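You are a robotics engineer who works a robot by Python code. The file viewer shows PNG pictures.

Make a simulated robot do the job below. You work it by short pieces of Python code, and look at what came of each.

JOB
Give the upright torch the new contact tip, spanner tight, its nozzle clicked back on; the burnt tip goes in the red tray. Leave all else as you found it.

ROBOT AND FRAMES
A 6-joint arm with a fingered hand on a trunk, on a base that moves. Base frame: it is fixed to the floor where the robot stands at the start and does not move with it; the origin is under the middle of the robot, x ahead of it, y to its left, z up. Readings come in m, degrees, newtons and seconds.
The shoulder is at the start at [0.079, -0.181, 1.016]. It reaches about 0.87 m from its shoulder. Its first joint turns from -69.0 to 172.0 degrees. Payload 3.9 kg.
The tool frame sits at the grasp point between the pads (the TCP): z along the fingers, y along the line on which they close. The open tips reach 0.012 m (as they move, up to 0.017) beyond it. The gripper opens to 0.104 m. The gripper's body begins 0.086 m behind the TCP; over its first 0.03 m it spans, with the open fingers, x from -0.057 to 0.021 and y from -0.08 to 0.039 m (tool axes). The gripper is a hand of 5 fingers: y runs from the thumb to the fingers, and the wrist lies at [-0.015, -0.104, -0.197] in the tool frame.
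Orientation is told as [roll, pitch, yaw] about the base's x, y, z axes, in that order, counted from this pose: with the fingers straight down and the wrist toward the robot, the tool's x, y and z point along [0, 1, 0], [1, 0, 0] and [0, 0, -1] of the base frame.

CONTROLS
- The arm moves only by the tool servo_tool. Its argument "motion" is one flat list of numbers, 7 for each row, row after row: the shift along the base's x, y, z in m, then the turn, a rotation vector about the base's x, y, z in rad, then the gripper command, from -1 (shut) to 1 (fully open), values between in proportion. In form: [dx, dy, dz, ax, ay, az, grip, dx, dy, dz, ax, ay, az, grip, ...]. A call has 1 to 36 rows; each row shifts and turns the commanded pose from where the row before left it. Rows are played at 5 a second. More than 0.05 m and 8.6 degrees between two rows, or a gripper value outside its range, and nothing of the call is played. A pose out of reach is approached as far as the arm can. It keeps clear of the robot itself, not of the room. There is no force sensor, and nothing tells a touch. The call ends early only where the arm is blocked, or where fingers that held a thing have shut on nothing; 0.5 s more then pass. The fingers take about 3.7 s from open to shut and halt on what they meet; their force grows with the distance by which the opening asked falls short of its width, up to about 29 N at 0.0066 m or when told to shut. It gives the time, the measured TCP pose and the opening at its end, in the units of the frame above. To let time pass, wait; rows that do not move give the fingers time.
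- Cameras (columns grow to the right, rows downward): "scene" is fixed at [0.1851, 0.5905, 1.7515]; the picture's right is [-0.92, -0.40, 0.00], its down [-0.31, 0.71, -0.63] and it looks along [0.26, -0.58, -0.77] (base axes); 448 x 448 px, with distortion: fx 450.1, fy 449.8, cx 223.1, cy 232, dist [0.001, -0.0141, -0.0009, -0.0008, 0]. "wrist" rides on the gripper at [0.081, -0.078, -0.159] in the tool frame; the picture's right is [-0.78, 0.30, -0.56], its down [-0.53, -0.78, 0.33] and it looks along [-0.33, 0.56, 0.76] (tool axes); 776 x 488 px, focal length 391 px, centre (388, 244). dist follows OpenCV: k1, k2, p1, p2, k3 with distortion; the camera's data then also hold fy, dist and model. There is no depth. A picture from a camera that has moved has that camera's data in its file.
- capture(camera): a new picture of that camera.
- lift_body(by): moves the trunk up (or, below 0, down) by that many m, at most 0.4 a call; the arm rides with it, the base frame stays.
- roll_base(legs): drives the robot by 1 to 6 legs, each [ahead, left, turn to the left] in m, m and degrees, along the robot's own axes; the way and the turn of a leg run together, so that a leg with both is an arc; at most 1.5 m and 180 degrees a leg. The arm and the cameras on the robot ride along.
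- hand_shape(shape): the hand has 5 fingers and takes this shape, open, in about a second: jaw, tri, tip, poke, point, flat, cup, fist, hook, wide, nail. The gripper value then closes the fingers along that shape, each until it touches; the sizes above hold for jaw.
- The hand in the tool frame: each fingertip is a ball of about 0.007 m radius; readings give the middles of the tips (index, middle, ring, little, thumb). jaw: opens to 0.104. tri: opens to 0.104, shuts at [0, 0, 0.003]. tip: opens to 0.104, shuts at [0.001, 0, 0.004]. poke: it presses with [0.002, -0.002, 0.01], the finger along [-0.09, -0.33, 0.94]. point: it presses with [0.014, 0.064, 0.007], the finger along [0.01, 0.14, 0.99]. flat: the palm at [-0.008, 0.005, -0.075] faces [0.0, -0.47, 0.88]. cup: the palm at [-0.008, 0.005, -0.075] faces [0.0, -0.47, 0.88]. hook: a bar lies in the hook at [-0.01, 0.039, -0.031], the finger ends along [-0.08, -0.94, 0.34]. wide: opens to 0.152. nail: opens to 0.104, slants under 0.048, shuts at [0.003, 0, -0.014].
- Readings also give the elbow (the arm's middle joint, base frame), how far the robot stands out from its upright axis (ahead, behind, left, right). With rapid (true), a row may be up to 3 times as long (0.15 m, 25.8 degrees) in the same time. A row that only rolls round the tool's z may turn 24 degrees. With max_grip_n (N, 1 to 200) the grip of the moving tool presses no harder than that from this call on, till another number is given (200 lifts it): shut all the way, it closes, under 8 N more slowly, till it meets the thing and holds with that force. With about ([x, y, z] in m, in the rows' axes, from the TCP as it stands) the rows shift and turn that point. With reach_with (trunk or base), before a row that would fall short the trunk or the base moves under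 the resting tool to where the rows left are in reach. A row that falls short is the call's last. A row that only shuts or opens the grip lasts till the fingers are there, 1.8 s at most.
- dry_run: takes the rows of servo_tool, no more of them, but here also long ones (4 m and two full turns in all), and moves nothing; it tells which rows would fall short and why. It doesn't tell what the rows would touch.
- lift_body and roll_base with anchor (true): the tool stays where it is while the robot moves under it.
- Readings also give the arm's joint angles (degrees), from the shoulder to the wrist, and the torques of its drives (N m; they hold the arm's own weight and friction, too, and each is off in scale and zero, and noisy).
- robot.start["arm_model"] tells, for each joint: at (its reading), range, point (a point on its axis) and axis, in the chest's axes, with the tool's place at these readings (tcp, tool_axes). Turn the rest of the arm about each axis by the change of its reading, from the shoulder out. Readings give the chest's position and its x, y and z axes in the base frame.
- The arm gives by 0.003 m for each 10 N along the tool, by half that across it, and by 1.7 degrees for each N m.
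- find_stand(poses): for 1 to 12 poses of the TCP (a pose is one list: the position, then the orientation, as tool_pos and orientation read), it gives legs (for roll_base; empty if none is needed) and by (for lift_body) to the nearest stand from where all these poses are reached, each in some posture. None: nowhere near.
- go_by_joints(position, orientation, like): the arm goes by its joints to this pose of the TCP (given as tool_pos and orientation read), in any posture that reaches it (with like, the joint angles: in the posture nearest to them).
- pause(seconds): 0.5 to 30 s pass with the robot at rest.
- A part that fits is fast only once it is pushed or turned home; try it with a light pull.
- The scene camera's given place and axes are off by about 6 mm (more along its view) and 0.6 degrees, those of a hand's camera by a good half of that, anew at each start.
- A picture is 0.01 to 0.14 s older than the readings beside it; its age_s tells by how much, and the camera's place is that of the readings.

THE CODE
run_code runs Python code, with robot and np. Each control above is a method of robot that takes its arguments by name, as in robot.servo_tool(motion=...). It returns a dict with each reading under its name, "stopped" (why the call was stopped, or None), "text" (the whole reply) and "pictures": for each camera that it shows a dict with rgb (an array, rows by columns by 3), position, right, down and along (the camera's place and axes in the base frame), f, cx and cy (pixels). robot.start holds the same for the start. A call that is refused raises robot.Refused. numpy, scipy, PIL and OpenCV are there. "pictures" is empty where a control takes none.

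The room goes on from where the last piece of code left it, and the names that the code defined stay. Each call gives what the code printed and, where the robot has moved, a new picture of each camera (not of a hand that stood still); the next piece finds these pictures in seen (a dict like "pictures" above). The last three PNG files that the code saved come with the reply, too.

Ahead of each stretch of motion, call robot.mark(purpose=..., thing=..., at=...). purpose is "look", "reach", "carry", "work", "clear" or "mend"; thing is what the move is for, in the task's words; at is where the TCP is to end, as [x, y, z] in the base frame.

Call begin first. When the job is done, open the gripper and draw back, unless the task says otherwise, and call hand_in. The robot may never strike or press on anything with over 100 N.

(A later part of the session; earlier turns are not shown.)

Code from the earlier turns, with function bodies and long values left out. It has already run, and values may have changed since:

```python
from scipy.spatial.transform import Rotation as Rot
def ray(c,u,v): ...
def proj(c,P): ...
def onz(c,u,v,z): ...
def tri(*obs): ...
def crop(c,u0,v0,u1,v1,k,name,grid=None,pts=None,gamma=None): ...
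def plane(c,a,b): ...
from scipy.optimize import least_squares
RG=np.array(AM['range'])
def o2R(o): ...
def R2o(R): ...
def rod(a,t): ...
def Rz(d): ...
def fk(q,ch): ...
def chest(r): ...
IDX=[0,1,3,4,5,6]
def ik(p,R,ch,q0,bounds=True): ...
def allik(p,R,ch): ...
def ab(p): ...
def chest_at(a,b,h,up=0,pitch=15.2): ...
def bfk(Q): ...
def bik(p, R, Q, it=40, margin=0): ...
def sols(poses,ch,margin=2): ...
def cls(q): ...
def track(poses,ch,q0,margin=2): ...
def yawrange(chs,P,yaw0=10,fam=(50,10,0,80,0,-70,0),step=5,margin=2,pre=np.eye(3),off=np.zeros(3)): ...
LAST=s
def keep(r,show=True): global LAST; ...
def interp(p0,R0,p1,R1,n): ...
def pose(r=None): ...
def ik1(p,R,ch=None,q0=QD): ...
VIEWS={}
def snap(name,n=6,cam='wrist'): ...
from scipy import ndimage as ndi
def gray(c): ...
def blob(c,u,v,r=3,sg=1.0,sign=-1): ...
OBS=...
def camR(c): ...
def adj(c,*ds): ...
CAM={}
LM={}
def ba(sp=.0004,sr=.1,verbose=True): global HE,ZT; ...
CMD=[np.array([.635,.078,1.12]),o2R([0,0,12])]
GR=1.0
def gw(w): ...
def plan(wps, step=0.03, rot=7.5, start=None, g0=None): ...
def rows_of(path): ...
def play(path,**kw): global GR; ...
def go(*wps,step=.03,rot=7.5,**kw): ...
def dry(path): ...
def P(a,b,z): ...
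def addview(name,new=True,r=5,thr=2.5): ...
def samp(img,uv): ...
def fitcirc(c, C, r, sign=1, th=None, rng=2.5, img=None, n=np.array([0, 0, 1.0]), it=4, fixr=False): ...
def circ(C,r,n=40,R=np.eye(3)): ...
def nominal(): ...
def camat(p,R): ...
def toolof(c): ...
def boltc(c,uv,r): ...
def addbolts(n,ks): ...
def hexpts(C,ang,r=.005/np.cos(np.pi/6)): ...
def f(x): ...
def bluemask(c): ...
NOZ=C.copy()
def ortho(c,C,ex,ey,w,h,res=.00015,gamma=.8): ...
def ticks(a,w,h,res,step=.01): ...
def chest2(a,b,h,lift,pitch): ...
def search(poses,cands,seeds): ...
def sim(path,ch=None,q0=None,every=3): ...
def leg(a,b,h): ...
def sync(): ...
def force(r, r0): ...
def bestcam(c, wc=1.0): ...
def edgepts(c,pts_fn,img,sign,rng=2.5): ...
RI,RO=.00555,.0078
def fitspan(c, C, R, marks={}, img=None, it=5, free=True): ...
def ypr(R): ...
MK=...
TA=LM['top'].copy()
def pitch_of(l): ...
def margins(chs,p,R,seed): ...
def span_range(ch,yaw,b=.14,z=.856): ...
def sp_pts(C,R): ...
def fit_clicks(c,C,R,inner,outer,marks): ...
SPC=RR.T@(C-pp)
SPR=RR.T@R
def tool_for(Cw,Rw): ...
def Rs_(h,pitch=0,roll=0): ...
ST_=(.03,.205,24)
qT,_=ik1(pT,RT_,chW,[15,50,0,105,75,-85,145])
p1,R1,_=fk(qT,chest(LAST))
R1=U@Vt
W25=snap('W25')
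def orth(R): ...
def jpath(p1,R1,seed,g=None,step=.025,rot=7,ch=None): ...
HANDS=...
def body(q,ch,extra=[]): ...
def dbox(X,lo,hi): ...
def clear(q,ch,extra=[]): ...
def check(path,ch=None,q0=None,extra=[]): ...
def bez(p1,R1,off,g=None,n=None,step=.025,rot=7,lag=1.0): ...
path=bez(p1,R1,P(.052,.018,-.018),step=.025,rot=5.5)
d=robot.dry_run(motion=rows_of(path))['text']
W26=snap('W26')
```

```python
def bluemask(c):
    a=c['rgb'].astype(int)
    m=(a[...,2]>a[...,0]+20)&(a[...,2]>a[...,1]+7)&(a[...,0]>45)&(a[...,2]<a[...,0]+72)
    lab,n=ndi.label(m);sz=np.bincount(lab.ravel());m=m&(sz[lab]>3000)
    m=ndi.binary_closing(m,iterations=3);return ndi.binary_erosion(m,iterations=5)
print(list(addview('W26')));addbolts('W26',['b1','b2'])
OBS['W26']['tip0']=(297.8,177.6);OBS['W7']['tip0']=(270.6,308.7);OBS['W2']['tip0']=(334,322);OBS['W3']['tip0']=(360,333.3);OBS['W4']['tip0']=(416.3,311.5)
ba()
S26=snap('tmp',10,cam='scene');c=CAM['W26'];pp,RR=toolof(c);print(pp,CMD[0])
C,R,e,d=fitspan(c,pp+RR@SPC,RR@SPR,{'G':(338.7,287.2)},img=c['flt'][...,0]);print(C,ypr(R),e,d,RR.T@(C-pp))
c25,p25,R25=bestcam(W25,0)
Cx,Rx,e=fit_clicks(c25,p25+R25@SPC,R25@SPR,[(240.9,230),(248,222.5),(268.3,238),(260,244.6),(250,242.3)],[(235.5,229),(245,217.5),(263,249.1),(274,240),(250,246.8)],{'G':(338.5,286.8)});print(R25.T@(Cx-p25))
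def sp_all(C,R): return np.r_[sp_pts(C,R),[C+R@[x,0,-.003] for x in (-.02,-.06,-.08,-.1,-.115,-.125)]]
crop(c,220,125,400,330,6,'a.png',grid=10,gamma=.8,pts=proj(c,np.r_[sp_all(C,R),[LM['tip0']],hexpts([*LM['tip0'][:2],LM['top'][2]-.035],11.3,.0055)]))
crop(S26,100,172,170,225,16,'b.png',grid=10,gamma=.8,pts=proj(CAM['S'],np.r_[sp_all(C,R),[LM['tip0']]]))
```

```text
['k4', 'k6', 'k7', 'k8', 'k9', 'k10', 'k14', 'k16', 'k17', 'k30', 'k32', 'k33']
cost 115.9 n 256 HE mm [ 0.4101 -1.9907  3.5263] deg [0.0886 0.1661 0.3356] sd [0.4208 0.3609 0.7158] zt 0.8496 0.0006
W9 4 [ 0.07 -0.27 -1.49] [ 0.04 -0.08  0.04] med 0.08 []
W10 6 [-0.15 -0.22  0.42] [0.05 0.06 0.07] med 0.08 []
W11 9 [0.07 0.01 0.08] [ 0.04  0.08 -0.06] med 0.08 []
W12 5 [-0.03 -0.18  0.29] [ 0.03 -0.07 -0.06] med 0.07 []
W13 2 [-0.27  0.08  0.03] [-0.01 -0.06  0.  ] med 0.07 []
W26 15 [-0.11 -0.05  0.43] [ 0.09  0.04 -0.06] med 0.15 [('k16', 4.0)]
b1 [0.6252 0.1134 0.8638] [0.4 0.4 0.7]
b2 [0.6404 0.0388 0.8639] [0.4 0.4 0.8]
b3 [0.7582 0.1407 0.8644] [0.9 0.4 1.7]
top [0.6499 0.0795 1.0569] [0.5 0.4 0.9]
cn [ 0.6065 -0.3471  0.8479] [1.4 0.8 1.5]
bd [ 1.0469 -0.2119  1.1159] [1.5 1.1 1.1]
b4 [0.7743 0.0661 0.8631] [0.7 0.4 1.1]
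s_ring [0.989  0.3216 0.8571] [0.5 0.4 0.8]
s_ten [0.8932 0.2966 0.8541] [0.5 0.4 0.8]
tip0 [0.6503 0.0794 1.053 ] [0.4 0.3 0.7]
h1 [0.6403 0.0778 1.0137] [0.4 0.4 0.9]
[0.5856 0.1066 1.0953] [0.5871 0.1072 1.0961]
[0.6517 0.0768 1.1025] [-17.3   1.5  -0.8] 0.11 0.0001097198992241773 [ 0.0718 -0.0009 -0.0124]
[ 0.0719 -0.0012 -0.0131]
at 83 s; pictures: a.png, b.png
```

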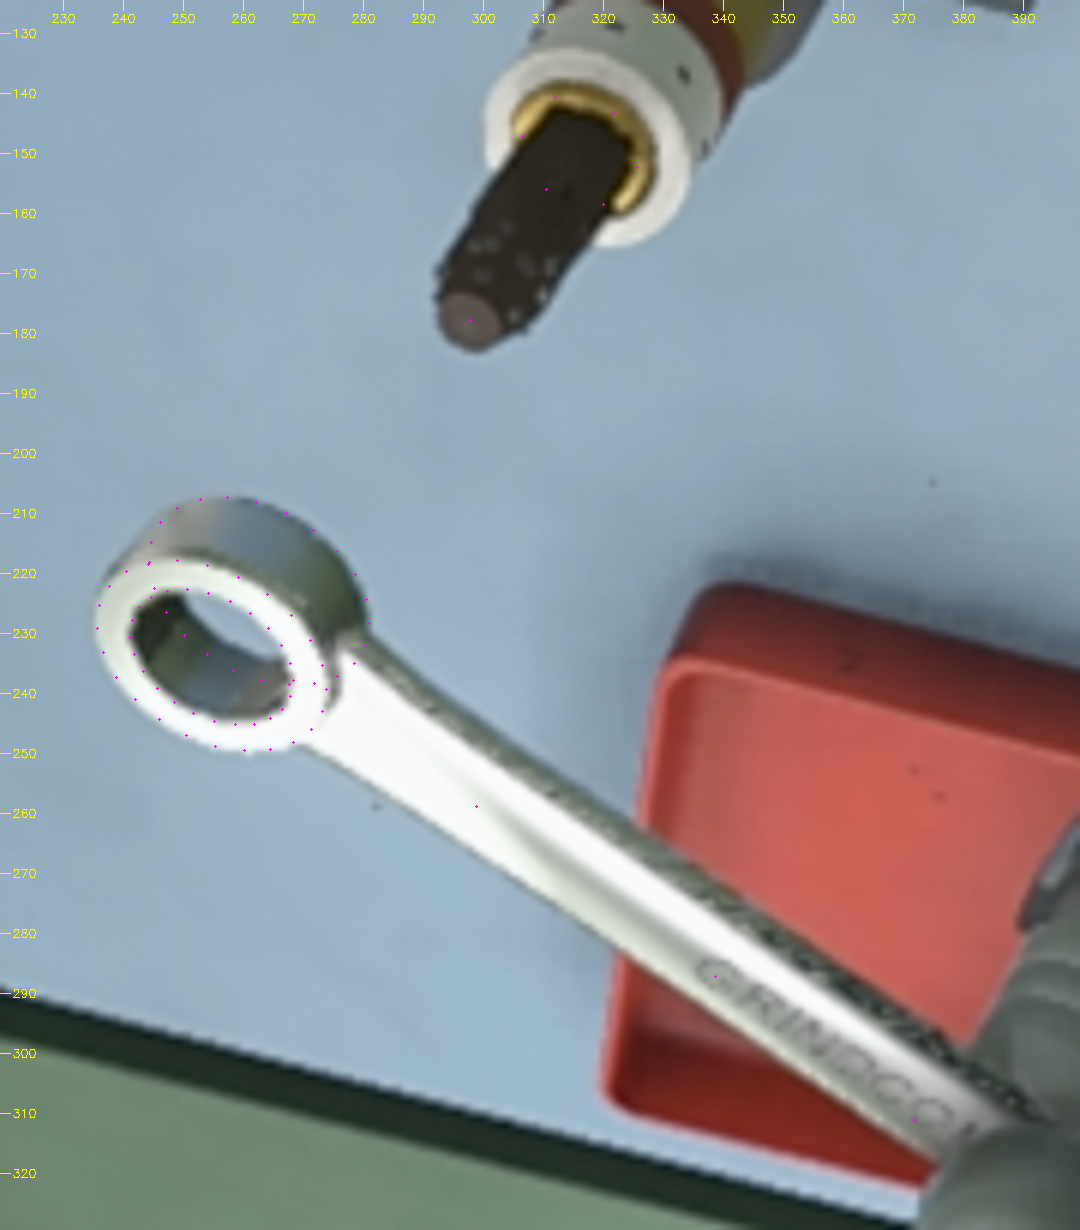

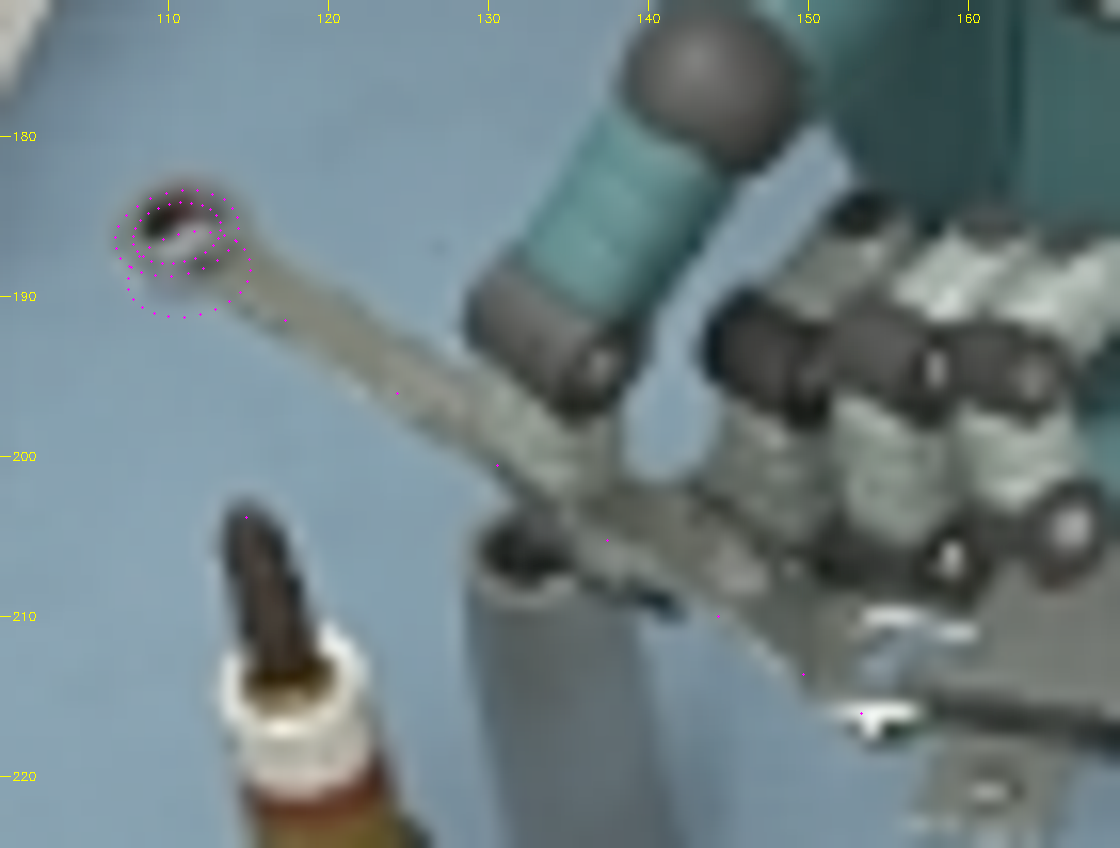

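```python
OBS['W26'].pop('k16');ba(verbose=False);c=CAM['W26'];pp,RR=toolof(c)
TA=(LM['top']+LM['tip0'])/2;ZH=LM['top'][2]-.035;print(TA,ZH,ZT,LM['tip0'],HE)
def fitspan2(c,C,R,marks,sc_ring,sc_axis,img=None,it=4):
    img=c['flt'][...,0] if img is None else img;cs=CAM['S']
    for k in range(it):
        cen=proj(c,C)
        Ei,ni,gi=edgepts(c,(proj(c,circ(C,RI,72,R)),cen),img,1,2);Eo,no,go_=edgepts(c,(proj(c,circ(C,RO,72,R)),cen),img,-1,2)
        def f(x):
            C2=C+x[:3];R2=Rot.from_rotvec(x[3:6]).as_matrix()@R
            r=[((proj(c,circ(C2,RI+x[7]-x[6],72,R2))-Ei)*ni).sum(1),((proj(c,circ(C2,RO+x[7]+x[6],72,R2))-Eo)*no).sum(1),[x[6]/2e-4,x[7]/5e-4]]
            for m,uv in marks.items(): r.append((proj(c,C2+R2@MK[m])-uv)*2)
            r.append((proj(cs,C2)-sc_ring)*2)
            a=proj(cs,C2+R2@[0,0,-.004]);b=proj(cs,C2+R2@[-.12,0,-.004]);n=np.array([a[1]-b[1],b[0]-a[0]]);n/=np.linalg.norm(n)
            r.append((np.array(sc_axis)-a)@n*2)
            return np.concatenate(r)
        o=least_squares(f,np.zeros(8),x_scale=[.001]*3+[.02]*3+[1e-4]*2,loss='soft_l1',f_scale=.5)
        C=C+o.x[:3];R=Rot.from_rotvec(o.x[3:6]).as_matrix()@R
    return C,R,o.fun[-7:].round(2),o.x[6:]*1e3
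im=S26['flt'][...,2]-S26['flt'][...,0];ax=[]
for u in [118,121,124,126]:
    v0=int(190.8+(u-117.5)*.63);w=im[v0-4:v0+6,u];w=np.clip(w.max()-w-4,0,None);ax.append((u,(w*np.arange(v0-4,v0+6)).sum()/w.sum()))
print(ax)
C,R,e,d=fitspan2(c,C,R,{'G':(338.7,287.2)},(110.7,185.8),ax+[(153.5,213.6)]);print(C,ypr(R),e,d,RR.T@(C-pp))
crop(S26,100,172,170,225,16,'b.png',grid=10,gamma=.8,pts=proj(CAM['S'],np.r_[sp_all(C,R),[LM['tip0']],circ([*TA[:2],ZH-.002],.01)]))
```

```text
[0.65   0.0794 1.055 ] 1.0218616771464648 0.8495723535310263 [0.6502 0.0794 1.0531] [ 0.0004 -0.0019  0.0036  0.0017  0.0029  0.0057]
[(118, np.float64(190.62066115702476)), (121, np.float64(192.6171314741036)), (124, np.float64(194.56995305164315)), (126, np.float64(195.77156480277418))]
[0.6513 0.0754 1.104 ] [-16.1   1.9  -0.6] [ 0.51 -1.32 -0.35 -0.24 -0.2  -0.35 -0.16] [ 0.0927 -0.1045] [ 0.0718 -0.0019 -0.0142]
at 83 s; pictures: b.png
```

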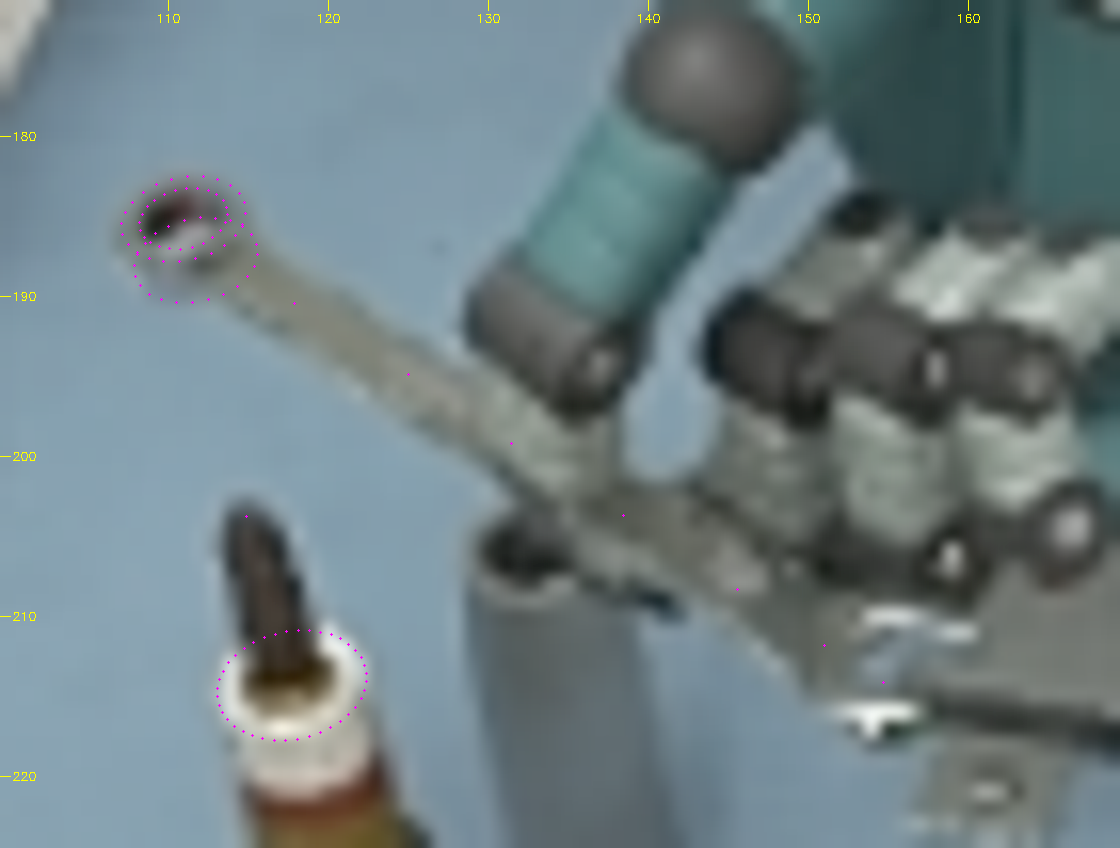

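```python
SPC=np.array([.0718,-.0016,-.0137]);SPR=RR.T@R
CMD[0],CMD[1]=(2*pp+CMD[0])/3,RR
pT,RT_=tool_for([TA[0],TA[1],1.064],Rs_(-18.7))
robot.mark(purpose='carry',thing='spanner onto the burnt tip',at=[float(x) for x in pT-[0,0,.031]])
path=plan([(pT,RT_,-1,.009)]);check(path)
r=play(path)
def look(name,bolts=['b1','b2'],n=8,verbose=False,new=False):
    c=snap(name,n);addview(name,new=new);addbolts(name,bolts);return pnp(name)
def pnp(name,sp=.0005,sr=.1):
    c=VIEWS[name];ks=[k for k in OBS[name] if k in LM]
    lite={a:c[a] for a in('position','right','down','along','f','cx','cy')}
    L=np.array([LM[k] for k in ks]).reshape(-1,3);uv=np.array([OBS[name][k] for k in ks]).reshape(-1,2);sg=np.array([.2 if k[0]=='k' else .3 for k in ks])[:,None]
    p2,R2=pose(c['read'])
    def f(x):
        cc=adj(lite,x,HE);p,R=toolof(cc)
        return np.r_[x[:3]/sp,x[3:]/np.radians(sr),(p-p2)/.0006,((proj(cc,L)-uv)/sg).ravel() if len(ks) else []]
    o=least_squares(f,np.zeros(6),x_scale=.001,loss='cauchy',f_scale=3)
    cc=dict(c);cc.update(adj(lite,o.x,HE));CAM[name]=cc
    p,R=toolof(cc);print(name,len(ks),'res',np.median(np.abs(o.fun[9:])).round(2) if len(ks) else None,'tool-cmd',((p-CMD[0])*1e3).round(1))
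    return cc,p,R
c,pp,RR=look('W27');S27=snap('tmp',10,cam='scene')
C=pp+RR@SPC;R=RR@SPR;print(C,ypr(R))
crop(c,215,165,325,265,10,'a.png',grid=10,gamma=.8,pts=proj(c,np.r_[sp_all(C,R),[LM['tip0']],circ([*TA[:2],ZH-.002],.01)]))
crop(S27,100,182,170,235,16,'b.png',grid=10,gamma=.8,pts=proj(CAM['S'],np.r_[sp_all(C,R),circ([*TA[:2],ZH-.002],.01)]))
```

```text
rows 5 ik 0.0 margin [76. 71. 34. 88. 33. 24.] {'torch': 0.045, 'block': 0.132, 'noz': 0.155, 'tray': 0.201, 'table': 0.153, 'wall': 0.244, 'board': 0.291}
stopped: None | t 84.9 pos [0.5862, 0.1132, 1.0518] ori [14.5, 73.7, -93.8] w 0.0 q [9.5, 48.3, 0.0, 110.7, 68.9, -78.6, 148.5]
   off cmd mm [ 0.2  0.1 -1.7] deg [ 0.08  0.09 -0.11]
W27 13 res 0.31 tool-cmd [ 0.3  0.5 -1.3]
[0.6504 0.0799 1.0626] [-18.7   0.1   0.1]
at 85 s; pictures: scene, wrist, a.png, b.png
```

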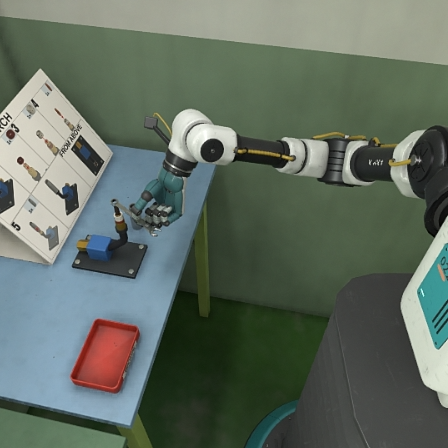

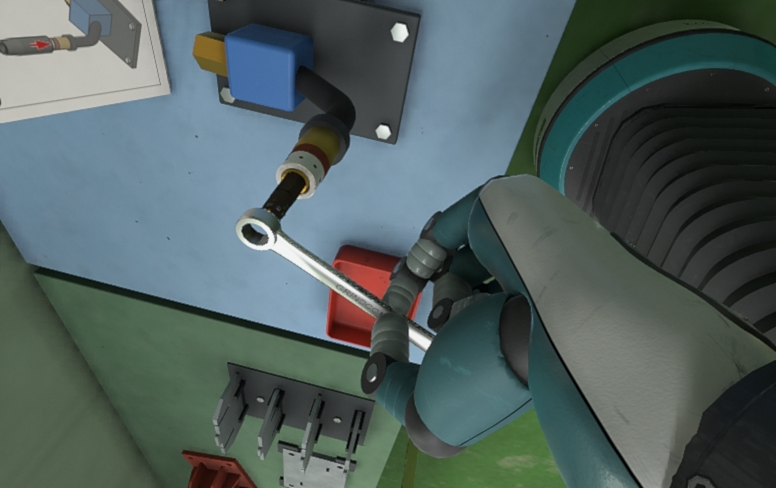

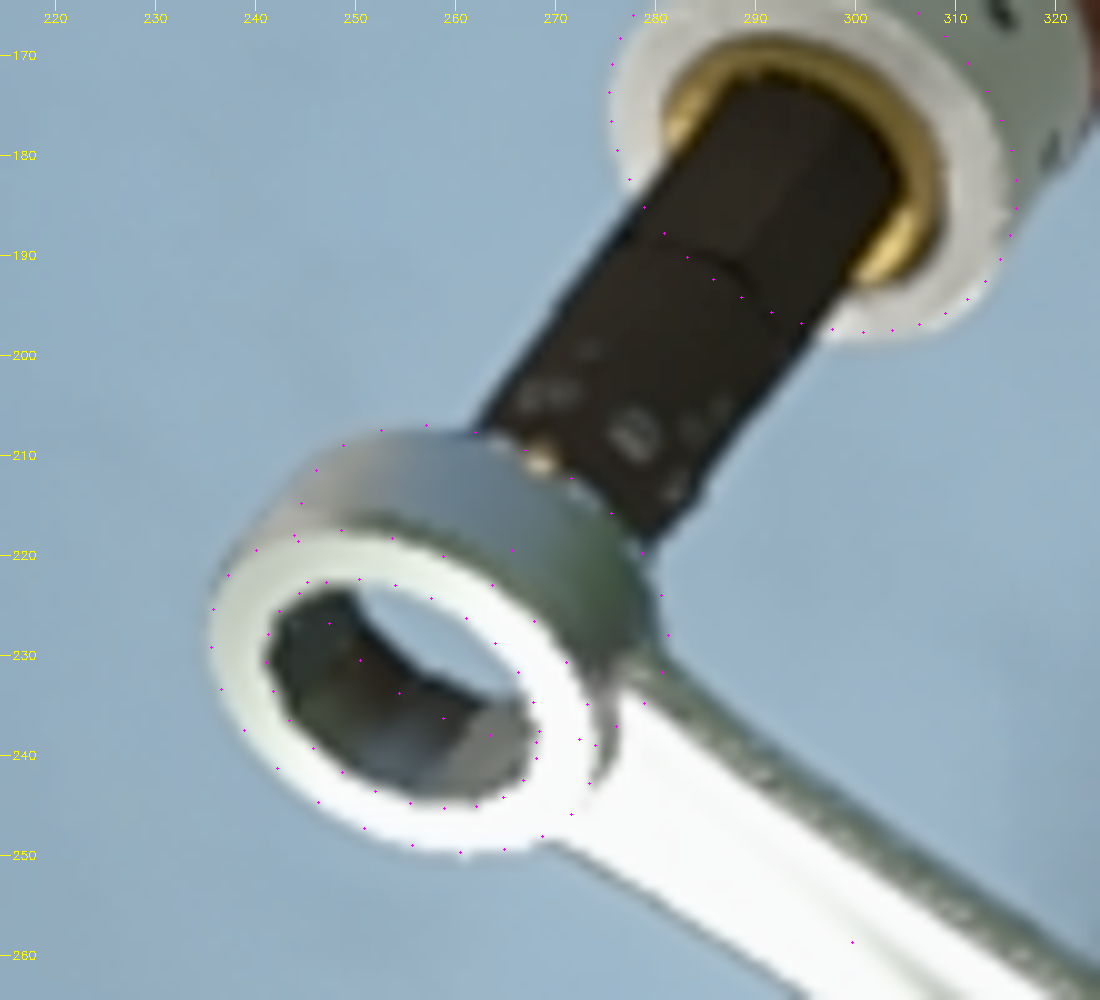

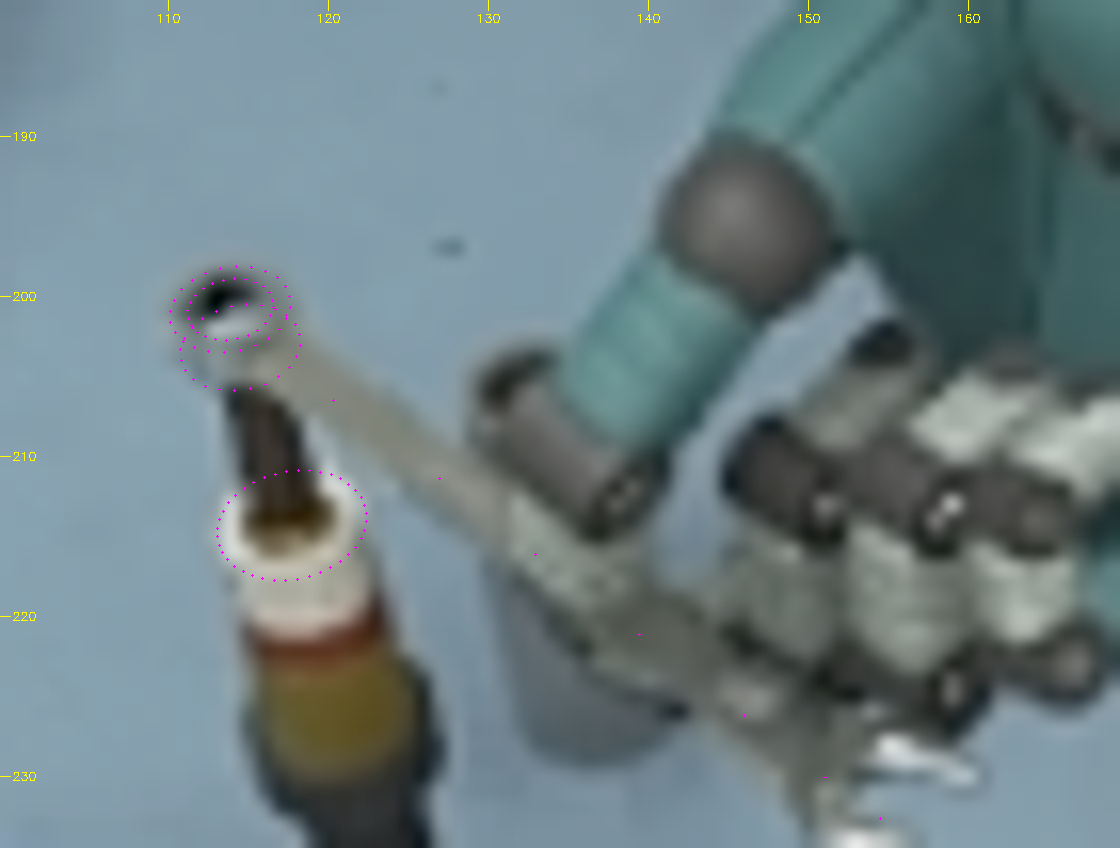

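```python
r0=LAST
r=go((CMD[0]+[-.0002,-.0002,-.018],None,-1,.0036));print(r['fingertips'],force(r,r0))
def ringcheck(name,mk=None):
    c,pp,RR=look(name);C=pp+RR@SPC;R=RR@SPR;print('ring by tool',C,ypr(R))
    crop(c,215,175,315,275,10,'a.png',grid=10,gamma=.7,pts=proj(c,np.r_[sp_all(C,R),[LM['tip0']],hexpts([*TA[:2],ZH+.014],11.3,.0056)]))
    crop(c,215,175,455,375,4,'b.png',grid=10,gamma=.8,pts=proj(c,sp_all(C,R)))
    return c,pp,RR
c,pp,RR=ringcheck('W28')
```

```text
stopped: None | t 86.4 pos [0.5867, 0.1135, 1.0353] ori [14.4, 73.7, -93.9] w 0.0 q [8.5, 46.4, 0.0, 109.3, 67.2, -77.8, 146.6]
   off cmd mm [ 0.9  0.6 -0.2] deg [ 0.09  0.12 -0.12]
[[0.0036, 0.0048, -0.0147], [-0.0075, -0.0029, -0.0576], [-0.0255, -0.0051, -0.0649], [-0.0366, -0.0049, -0.0706], [0.0028, -0.0082, -0.0154]] [-0.3 -0.5  0.1]
W28 12 res 0.26 tool-cmd [ 0.2  1.1 -1. ]
ring by tool [0.6501 0.0803 1.0448] [-18.7   0.2   0.2]
at 86 s; pictures: scene, wrist, a.png, b.png
```

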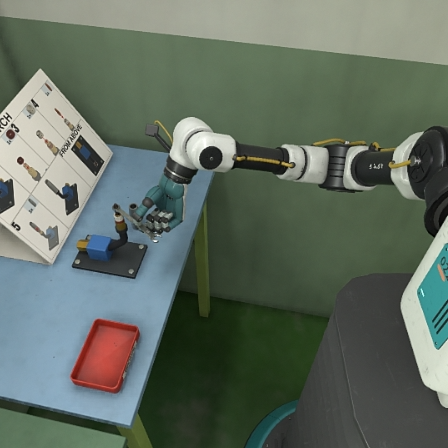

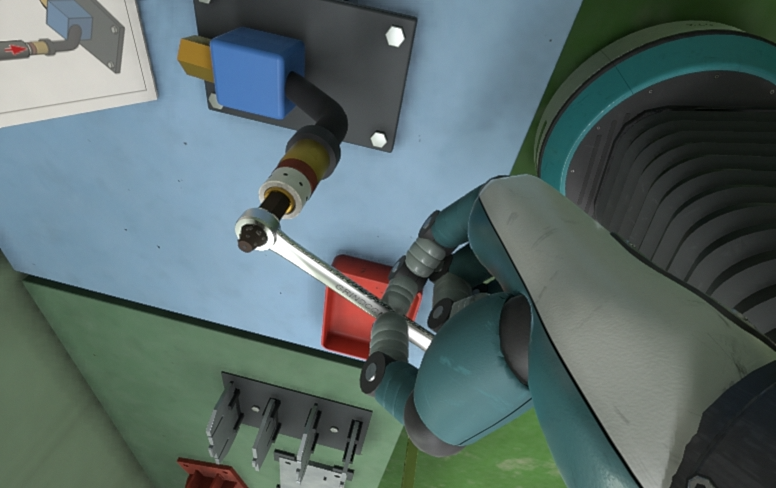

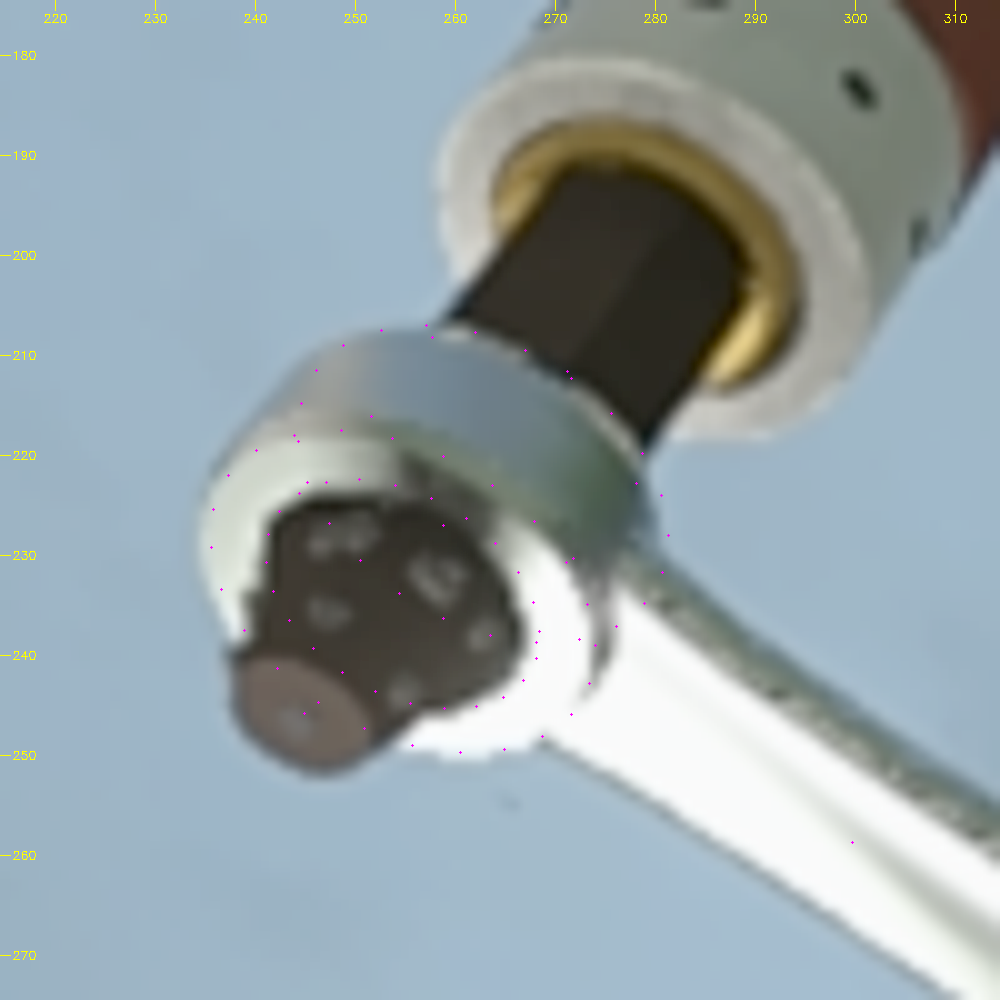

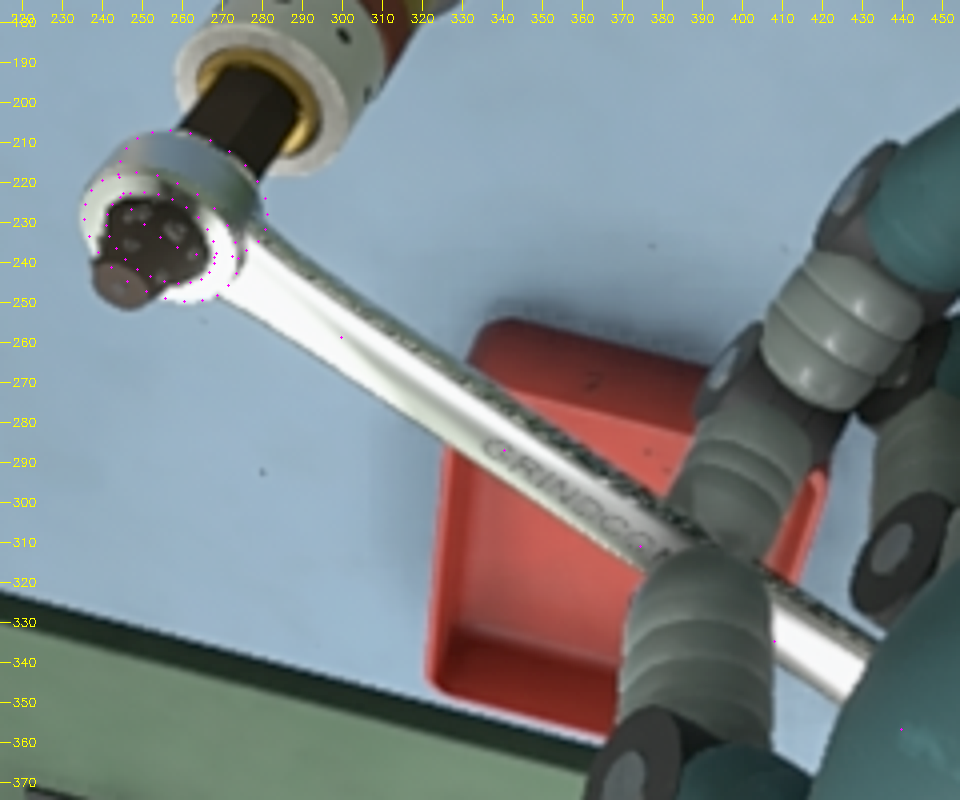

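```python
r=go((CMD[0]+[0,-.0002,-.010],None,-1,.002));print(r['fingertips'],force(r,r0))
c,pp,RR=ringcheck('W29')
```

```text
stopped: None | t 88.1 pos [0.5874, 0.1146, 1.0254] ori [14.8, 73.7, -93.5] w 0.0 q [8.1, 45.3, 0.0, 108.3, 66.2, -77.5, 145.3]
   off cmd mm [ 1.6  1.9 -0.1] deg [ 0.08  0.01 -0.1 ]
[[0.0054, 0.0029, -0.0153], [-0.0075, -0.0029, -0.0576], [-0.0255, -0.0051, -0.0649], [-0.0366, -0.0049, -0.0706], [0.0028, -0.0082, -0.0154]] [ 1.9 -0.8  0.9]
W29 12 res 0.5 tool-cmd [ 1.1  0.9 -0.8]
ring by tool [0.651  0.0798 1.0352] [-18.7   0.    0.1]
at 88 s; pictures: scene, wrist, a.png, b.png
```

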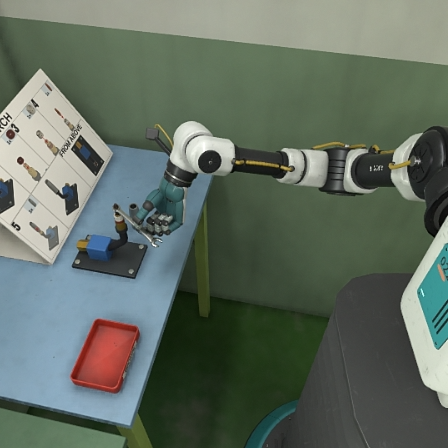

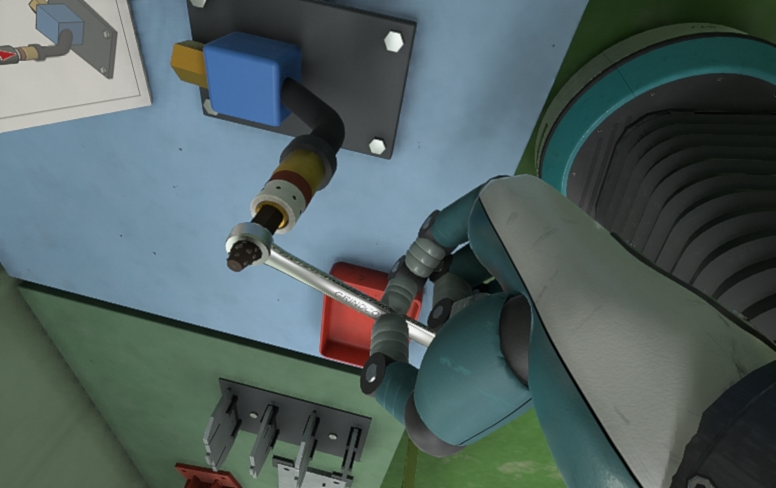

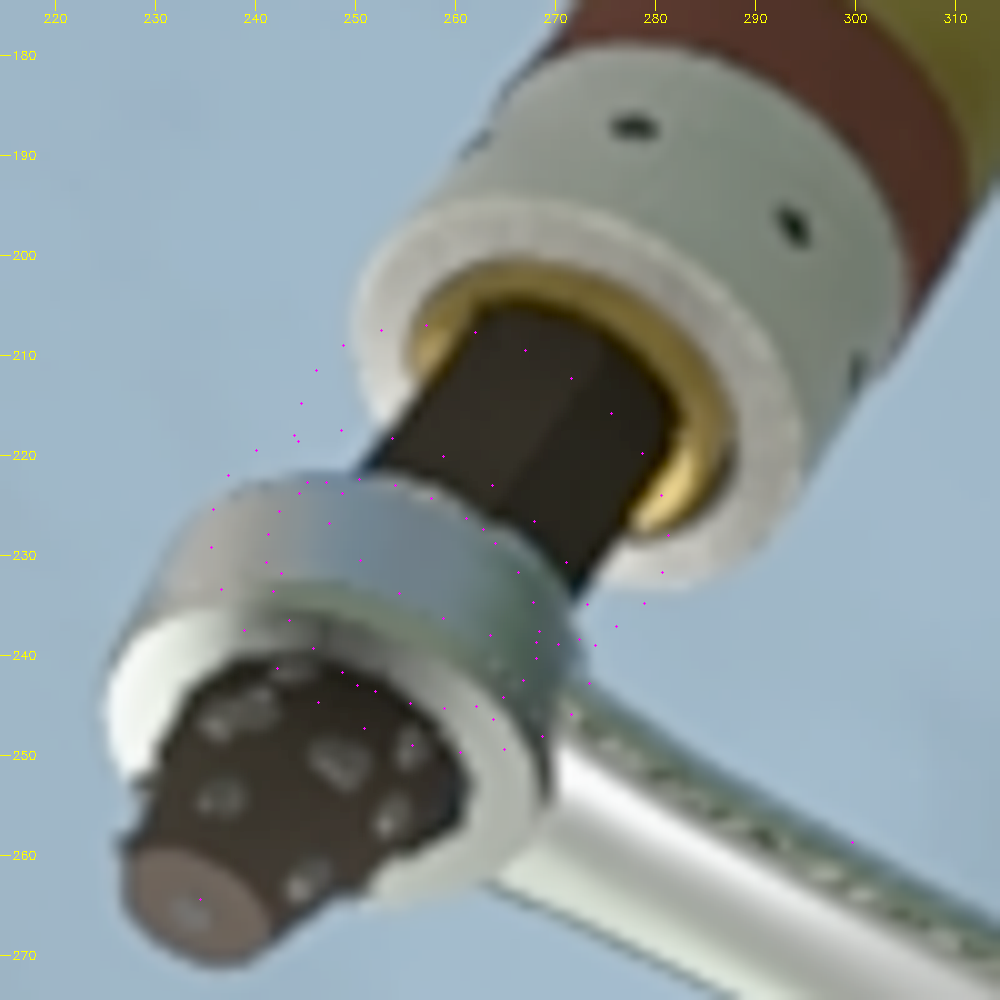

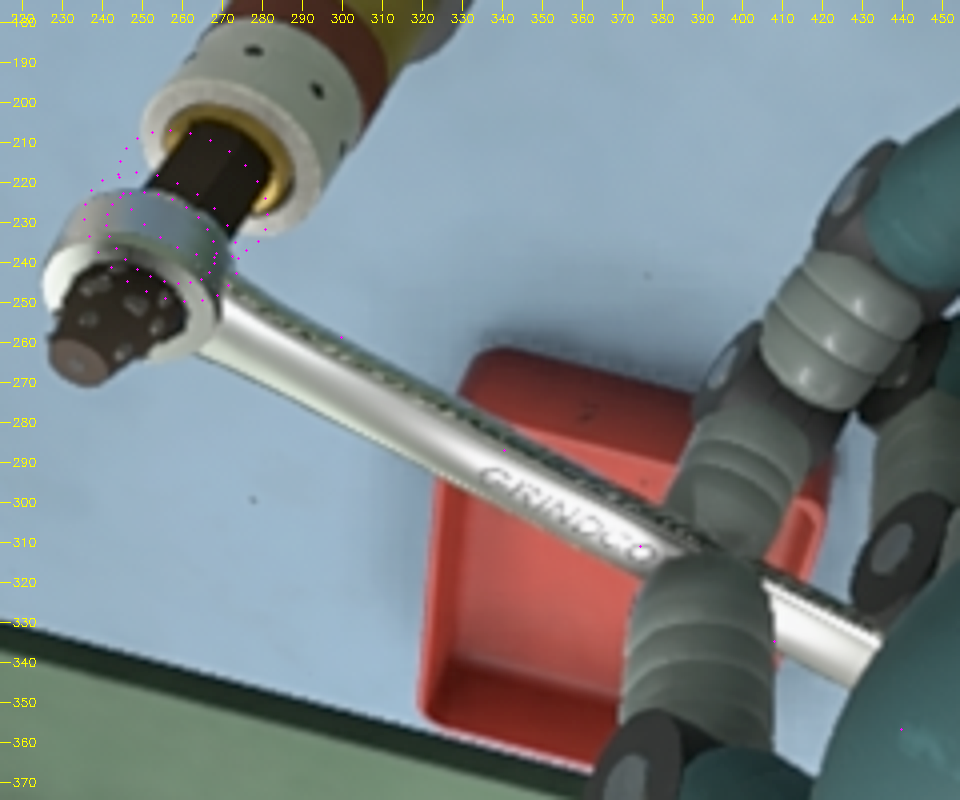

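```python
OFF=np.array([-.0004,-.0006,.0009])   # command minus true
def ringpose(h,z,dr=0,dt=0,pitch=0):
    R=Rs_(h);return (*tool_for(np.array([TA[0],TA[1],z])+OFF+R@[dr,dt,0],Rs_(h,pitch)),-1.0)
z=1.0408
path=[ringpose(-18.7,1.038,0,.0007),ringpose(-18.7,z,0,.0008),ringpose(-18.7,z,0,.0014),ringpose(-18.7,z,0,.002),ringpose(-20,z,0,.0016),ringpose(-21.5,z,0,.001),ringpose(-23,z,0,.0004)]
r=play(path);print(r['fingertips'],force(r,r0))
c,pp,RR=ringcheck('W30')
```

```text
stopped: None | t 89.8 pos [0.5891, 0.1179, 1.0305] ori [14.5, 73.6, -98.0] w 0.0 q [8.1, 43.6, 0.0, 110.5, 61.9, -78.0, 150.9]
   off cmd mm [ 0.6  0.3 -0.7] deg [-0.01  0.1  -0.01]
[[0.0048, 0.0044, -0.0149], [-0.0075, -0.0029, -0.0576], [-0.0255, -0.0051, -0.0649], [-0.0366, -0.0049, -0.0706], [0.0028, -0.0082, -0.0154]] [-0.6  0.3 -0.5]
W30 12 res 0.38 tool-cmd [ 0.5  0.9 -1.2]
ring by tool [0.6507 0.0806 1.0404] [-22.5   0.1  -0. ]
at 90 s; pictures: scene, wrist, a.png, b.png
```

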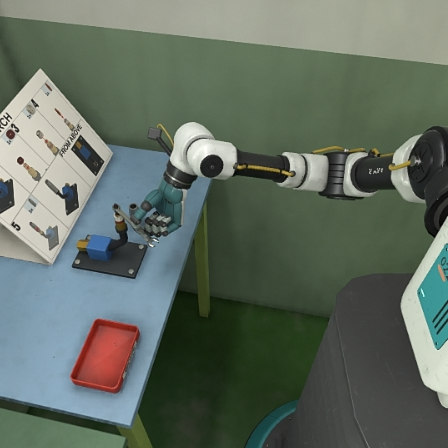

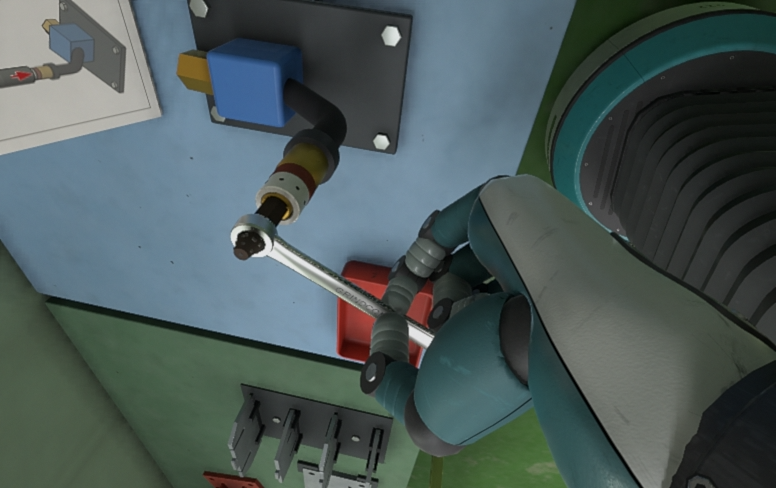

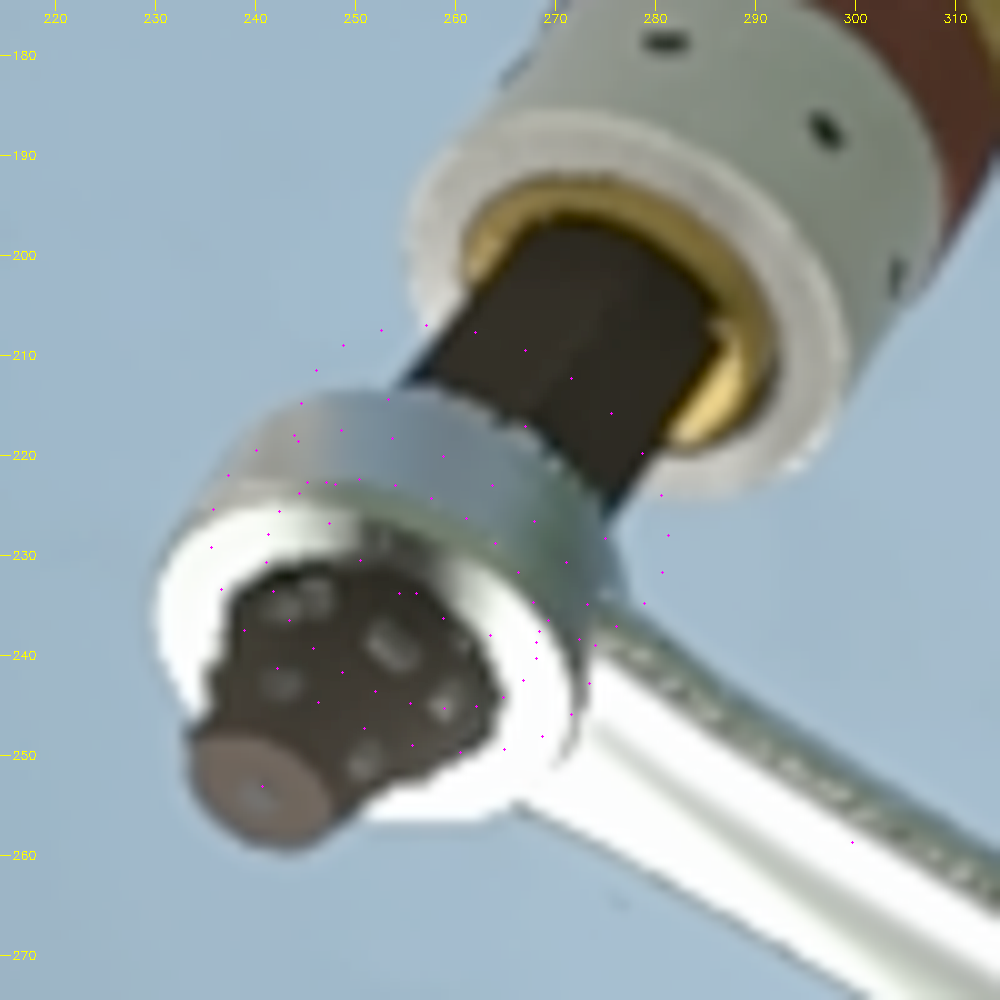

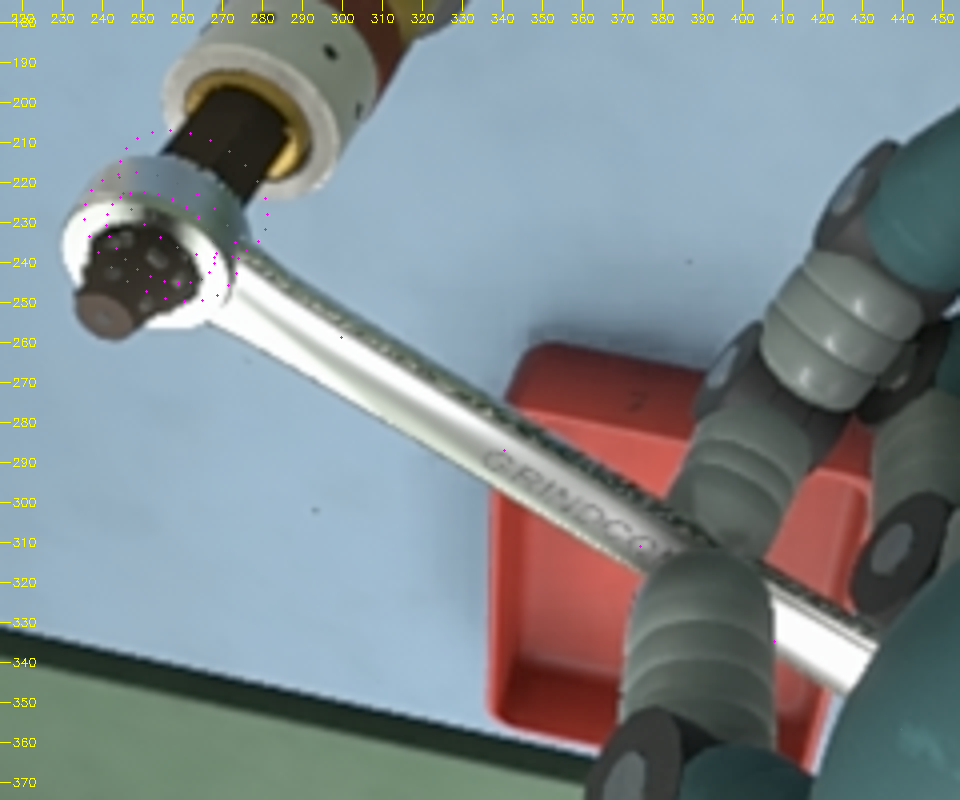

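```python
def sweep(h0,h1,z,dh=1.0,amp=.0005,dr0=-.0002):
    n=int(abs(h1-h0)/dh+.5)
    return [ringpose(h0+(h1-h0)*i/n,z,dr0+amp*np.sin(i*np.pi/2.5),amp*1.4*np.cos(i*np.pi/2.5)) for i in range(1,n+1)]
r=play(sweep(-23,-9,1.0412));print(r['fingertips'],force(r,r0))
c,pp,RR=ringcheck('W31')
```

```text
stopped: None | t 92.9 pos [0.5817, 0.102, 1.0308] ori [14.0, 73.4, -84.8] w 0.0 q [10.9, 48.6, 0.0, 103.8, 75.2, -81.0, 134.1]
   off cmd mm [ 1.5  0.5 -0.8] deg [-0.25  0.22 -0.33]
[[0.0048, 0.0044, -0.0149], [-0.0075, -0.0029, -0.0576], [-0.0255, -0.0051, -0.0649], [-0.0366, -0.0049, -0.0706], [0.0028, -0.0082, -0.0154]] [ 2.4  0.5 -1.6]
W31 12 res 0.61 tool-cmd [ 1.2  1.4 -1.1]
ring by tool [0.6502 0.0803 1.0408] [-9.2  0.2 -0.3]
at 93 s; pictures: scene, wrist, a.png, b.png
```

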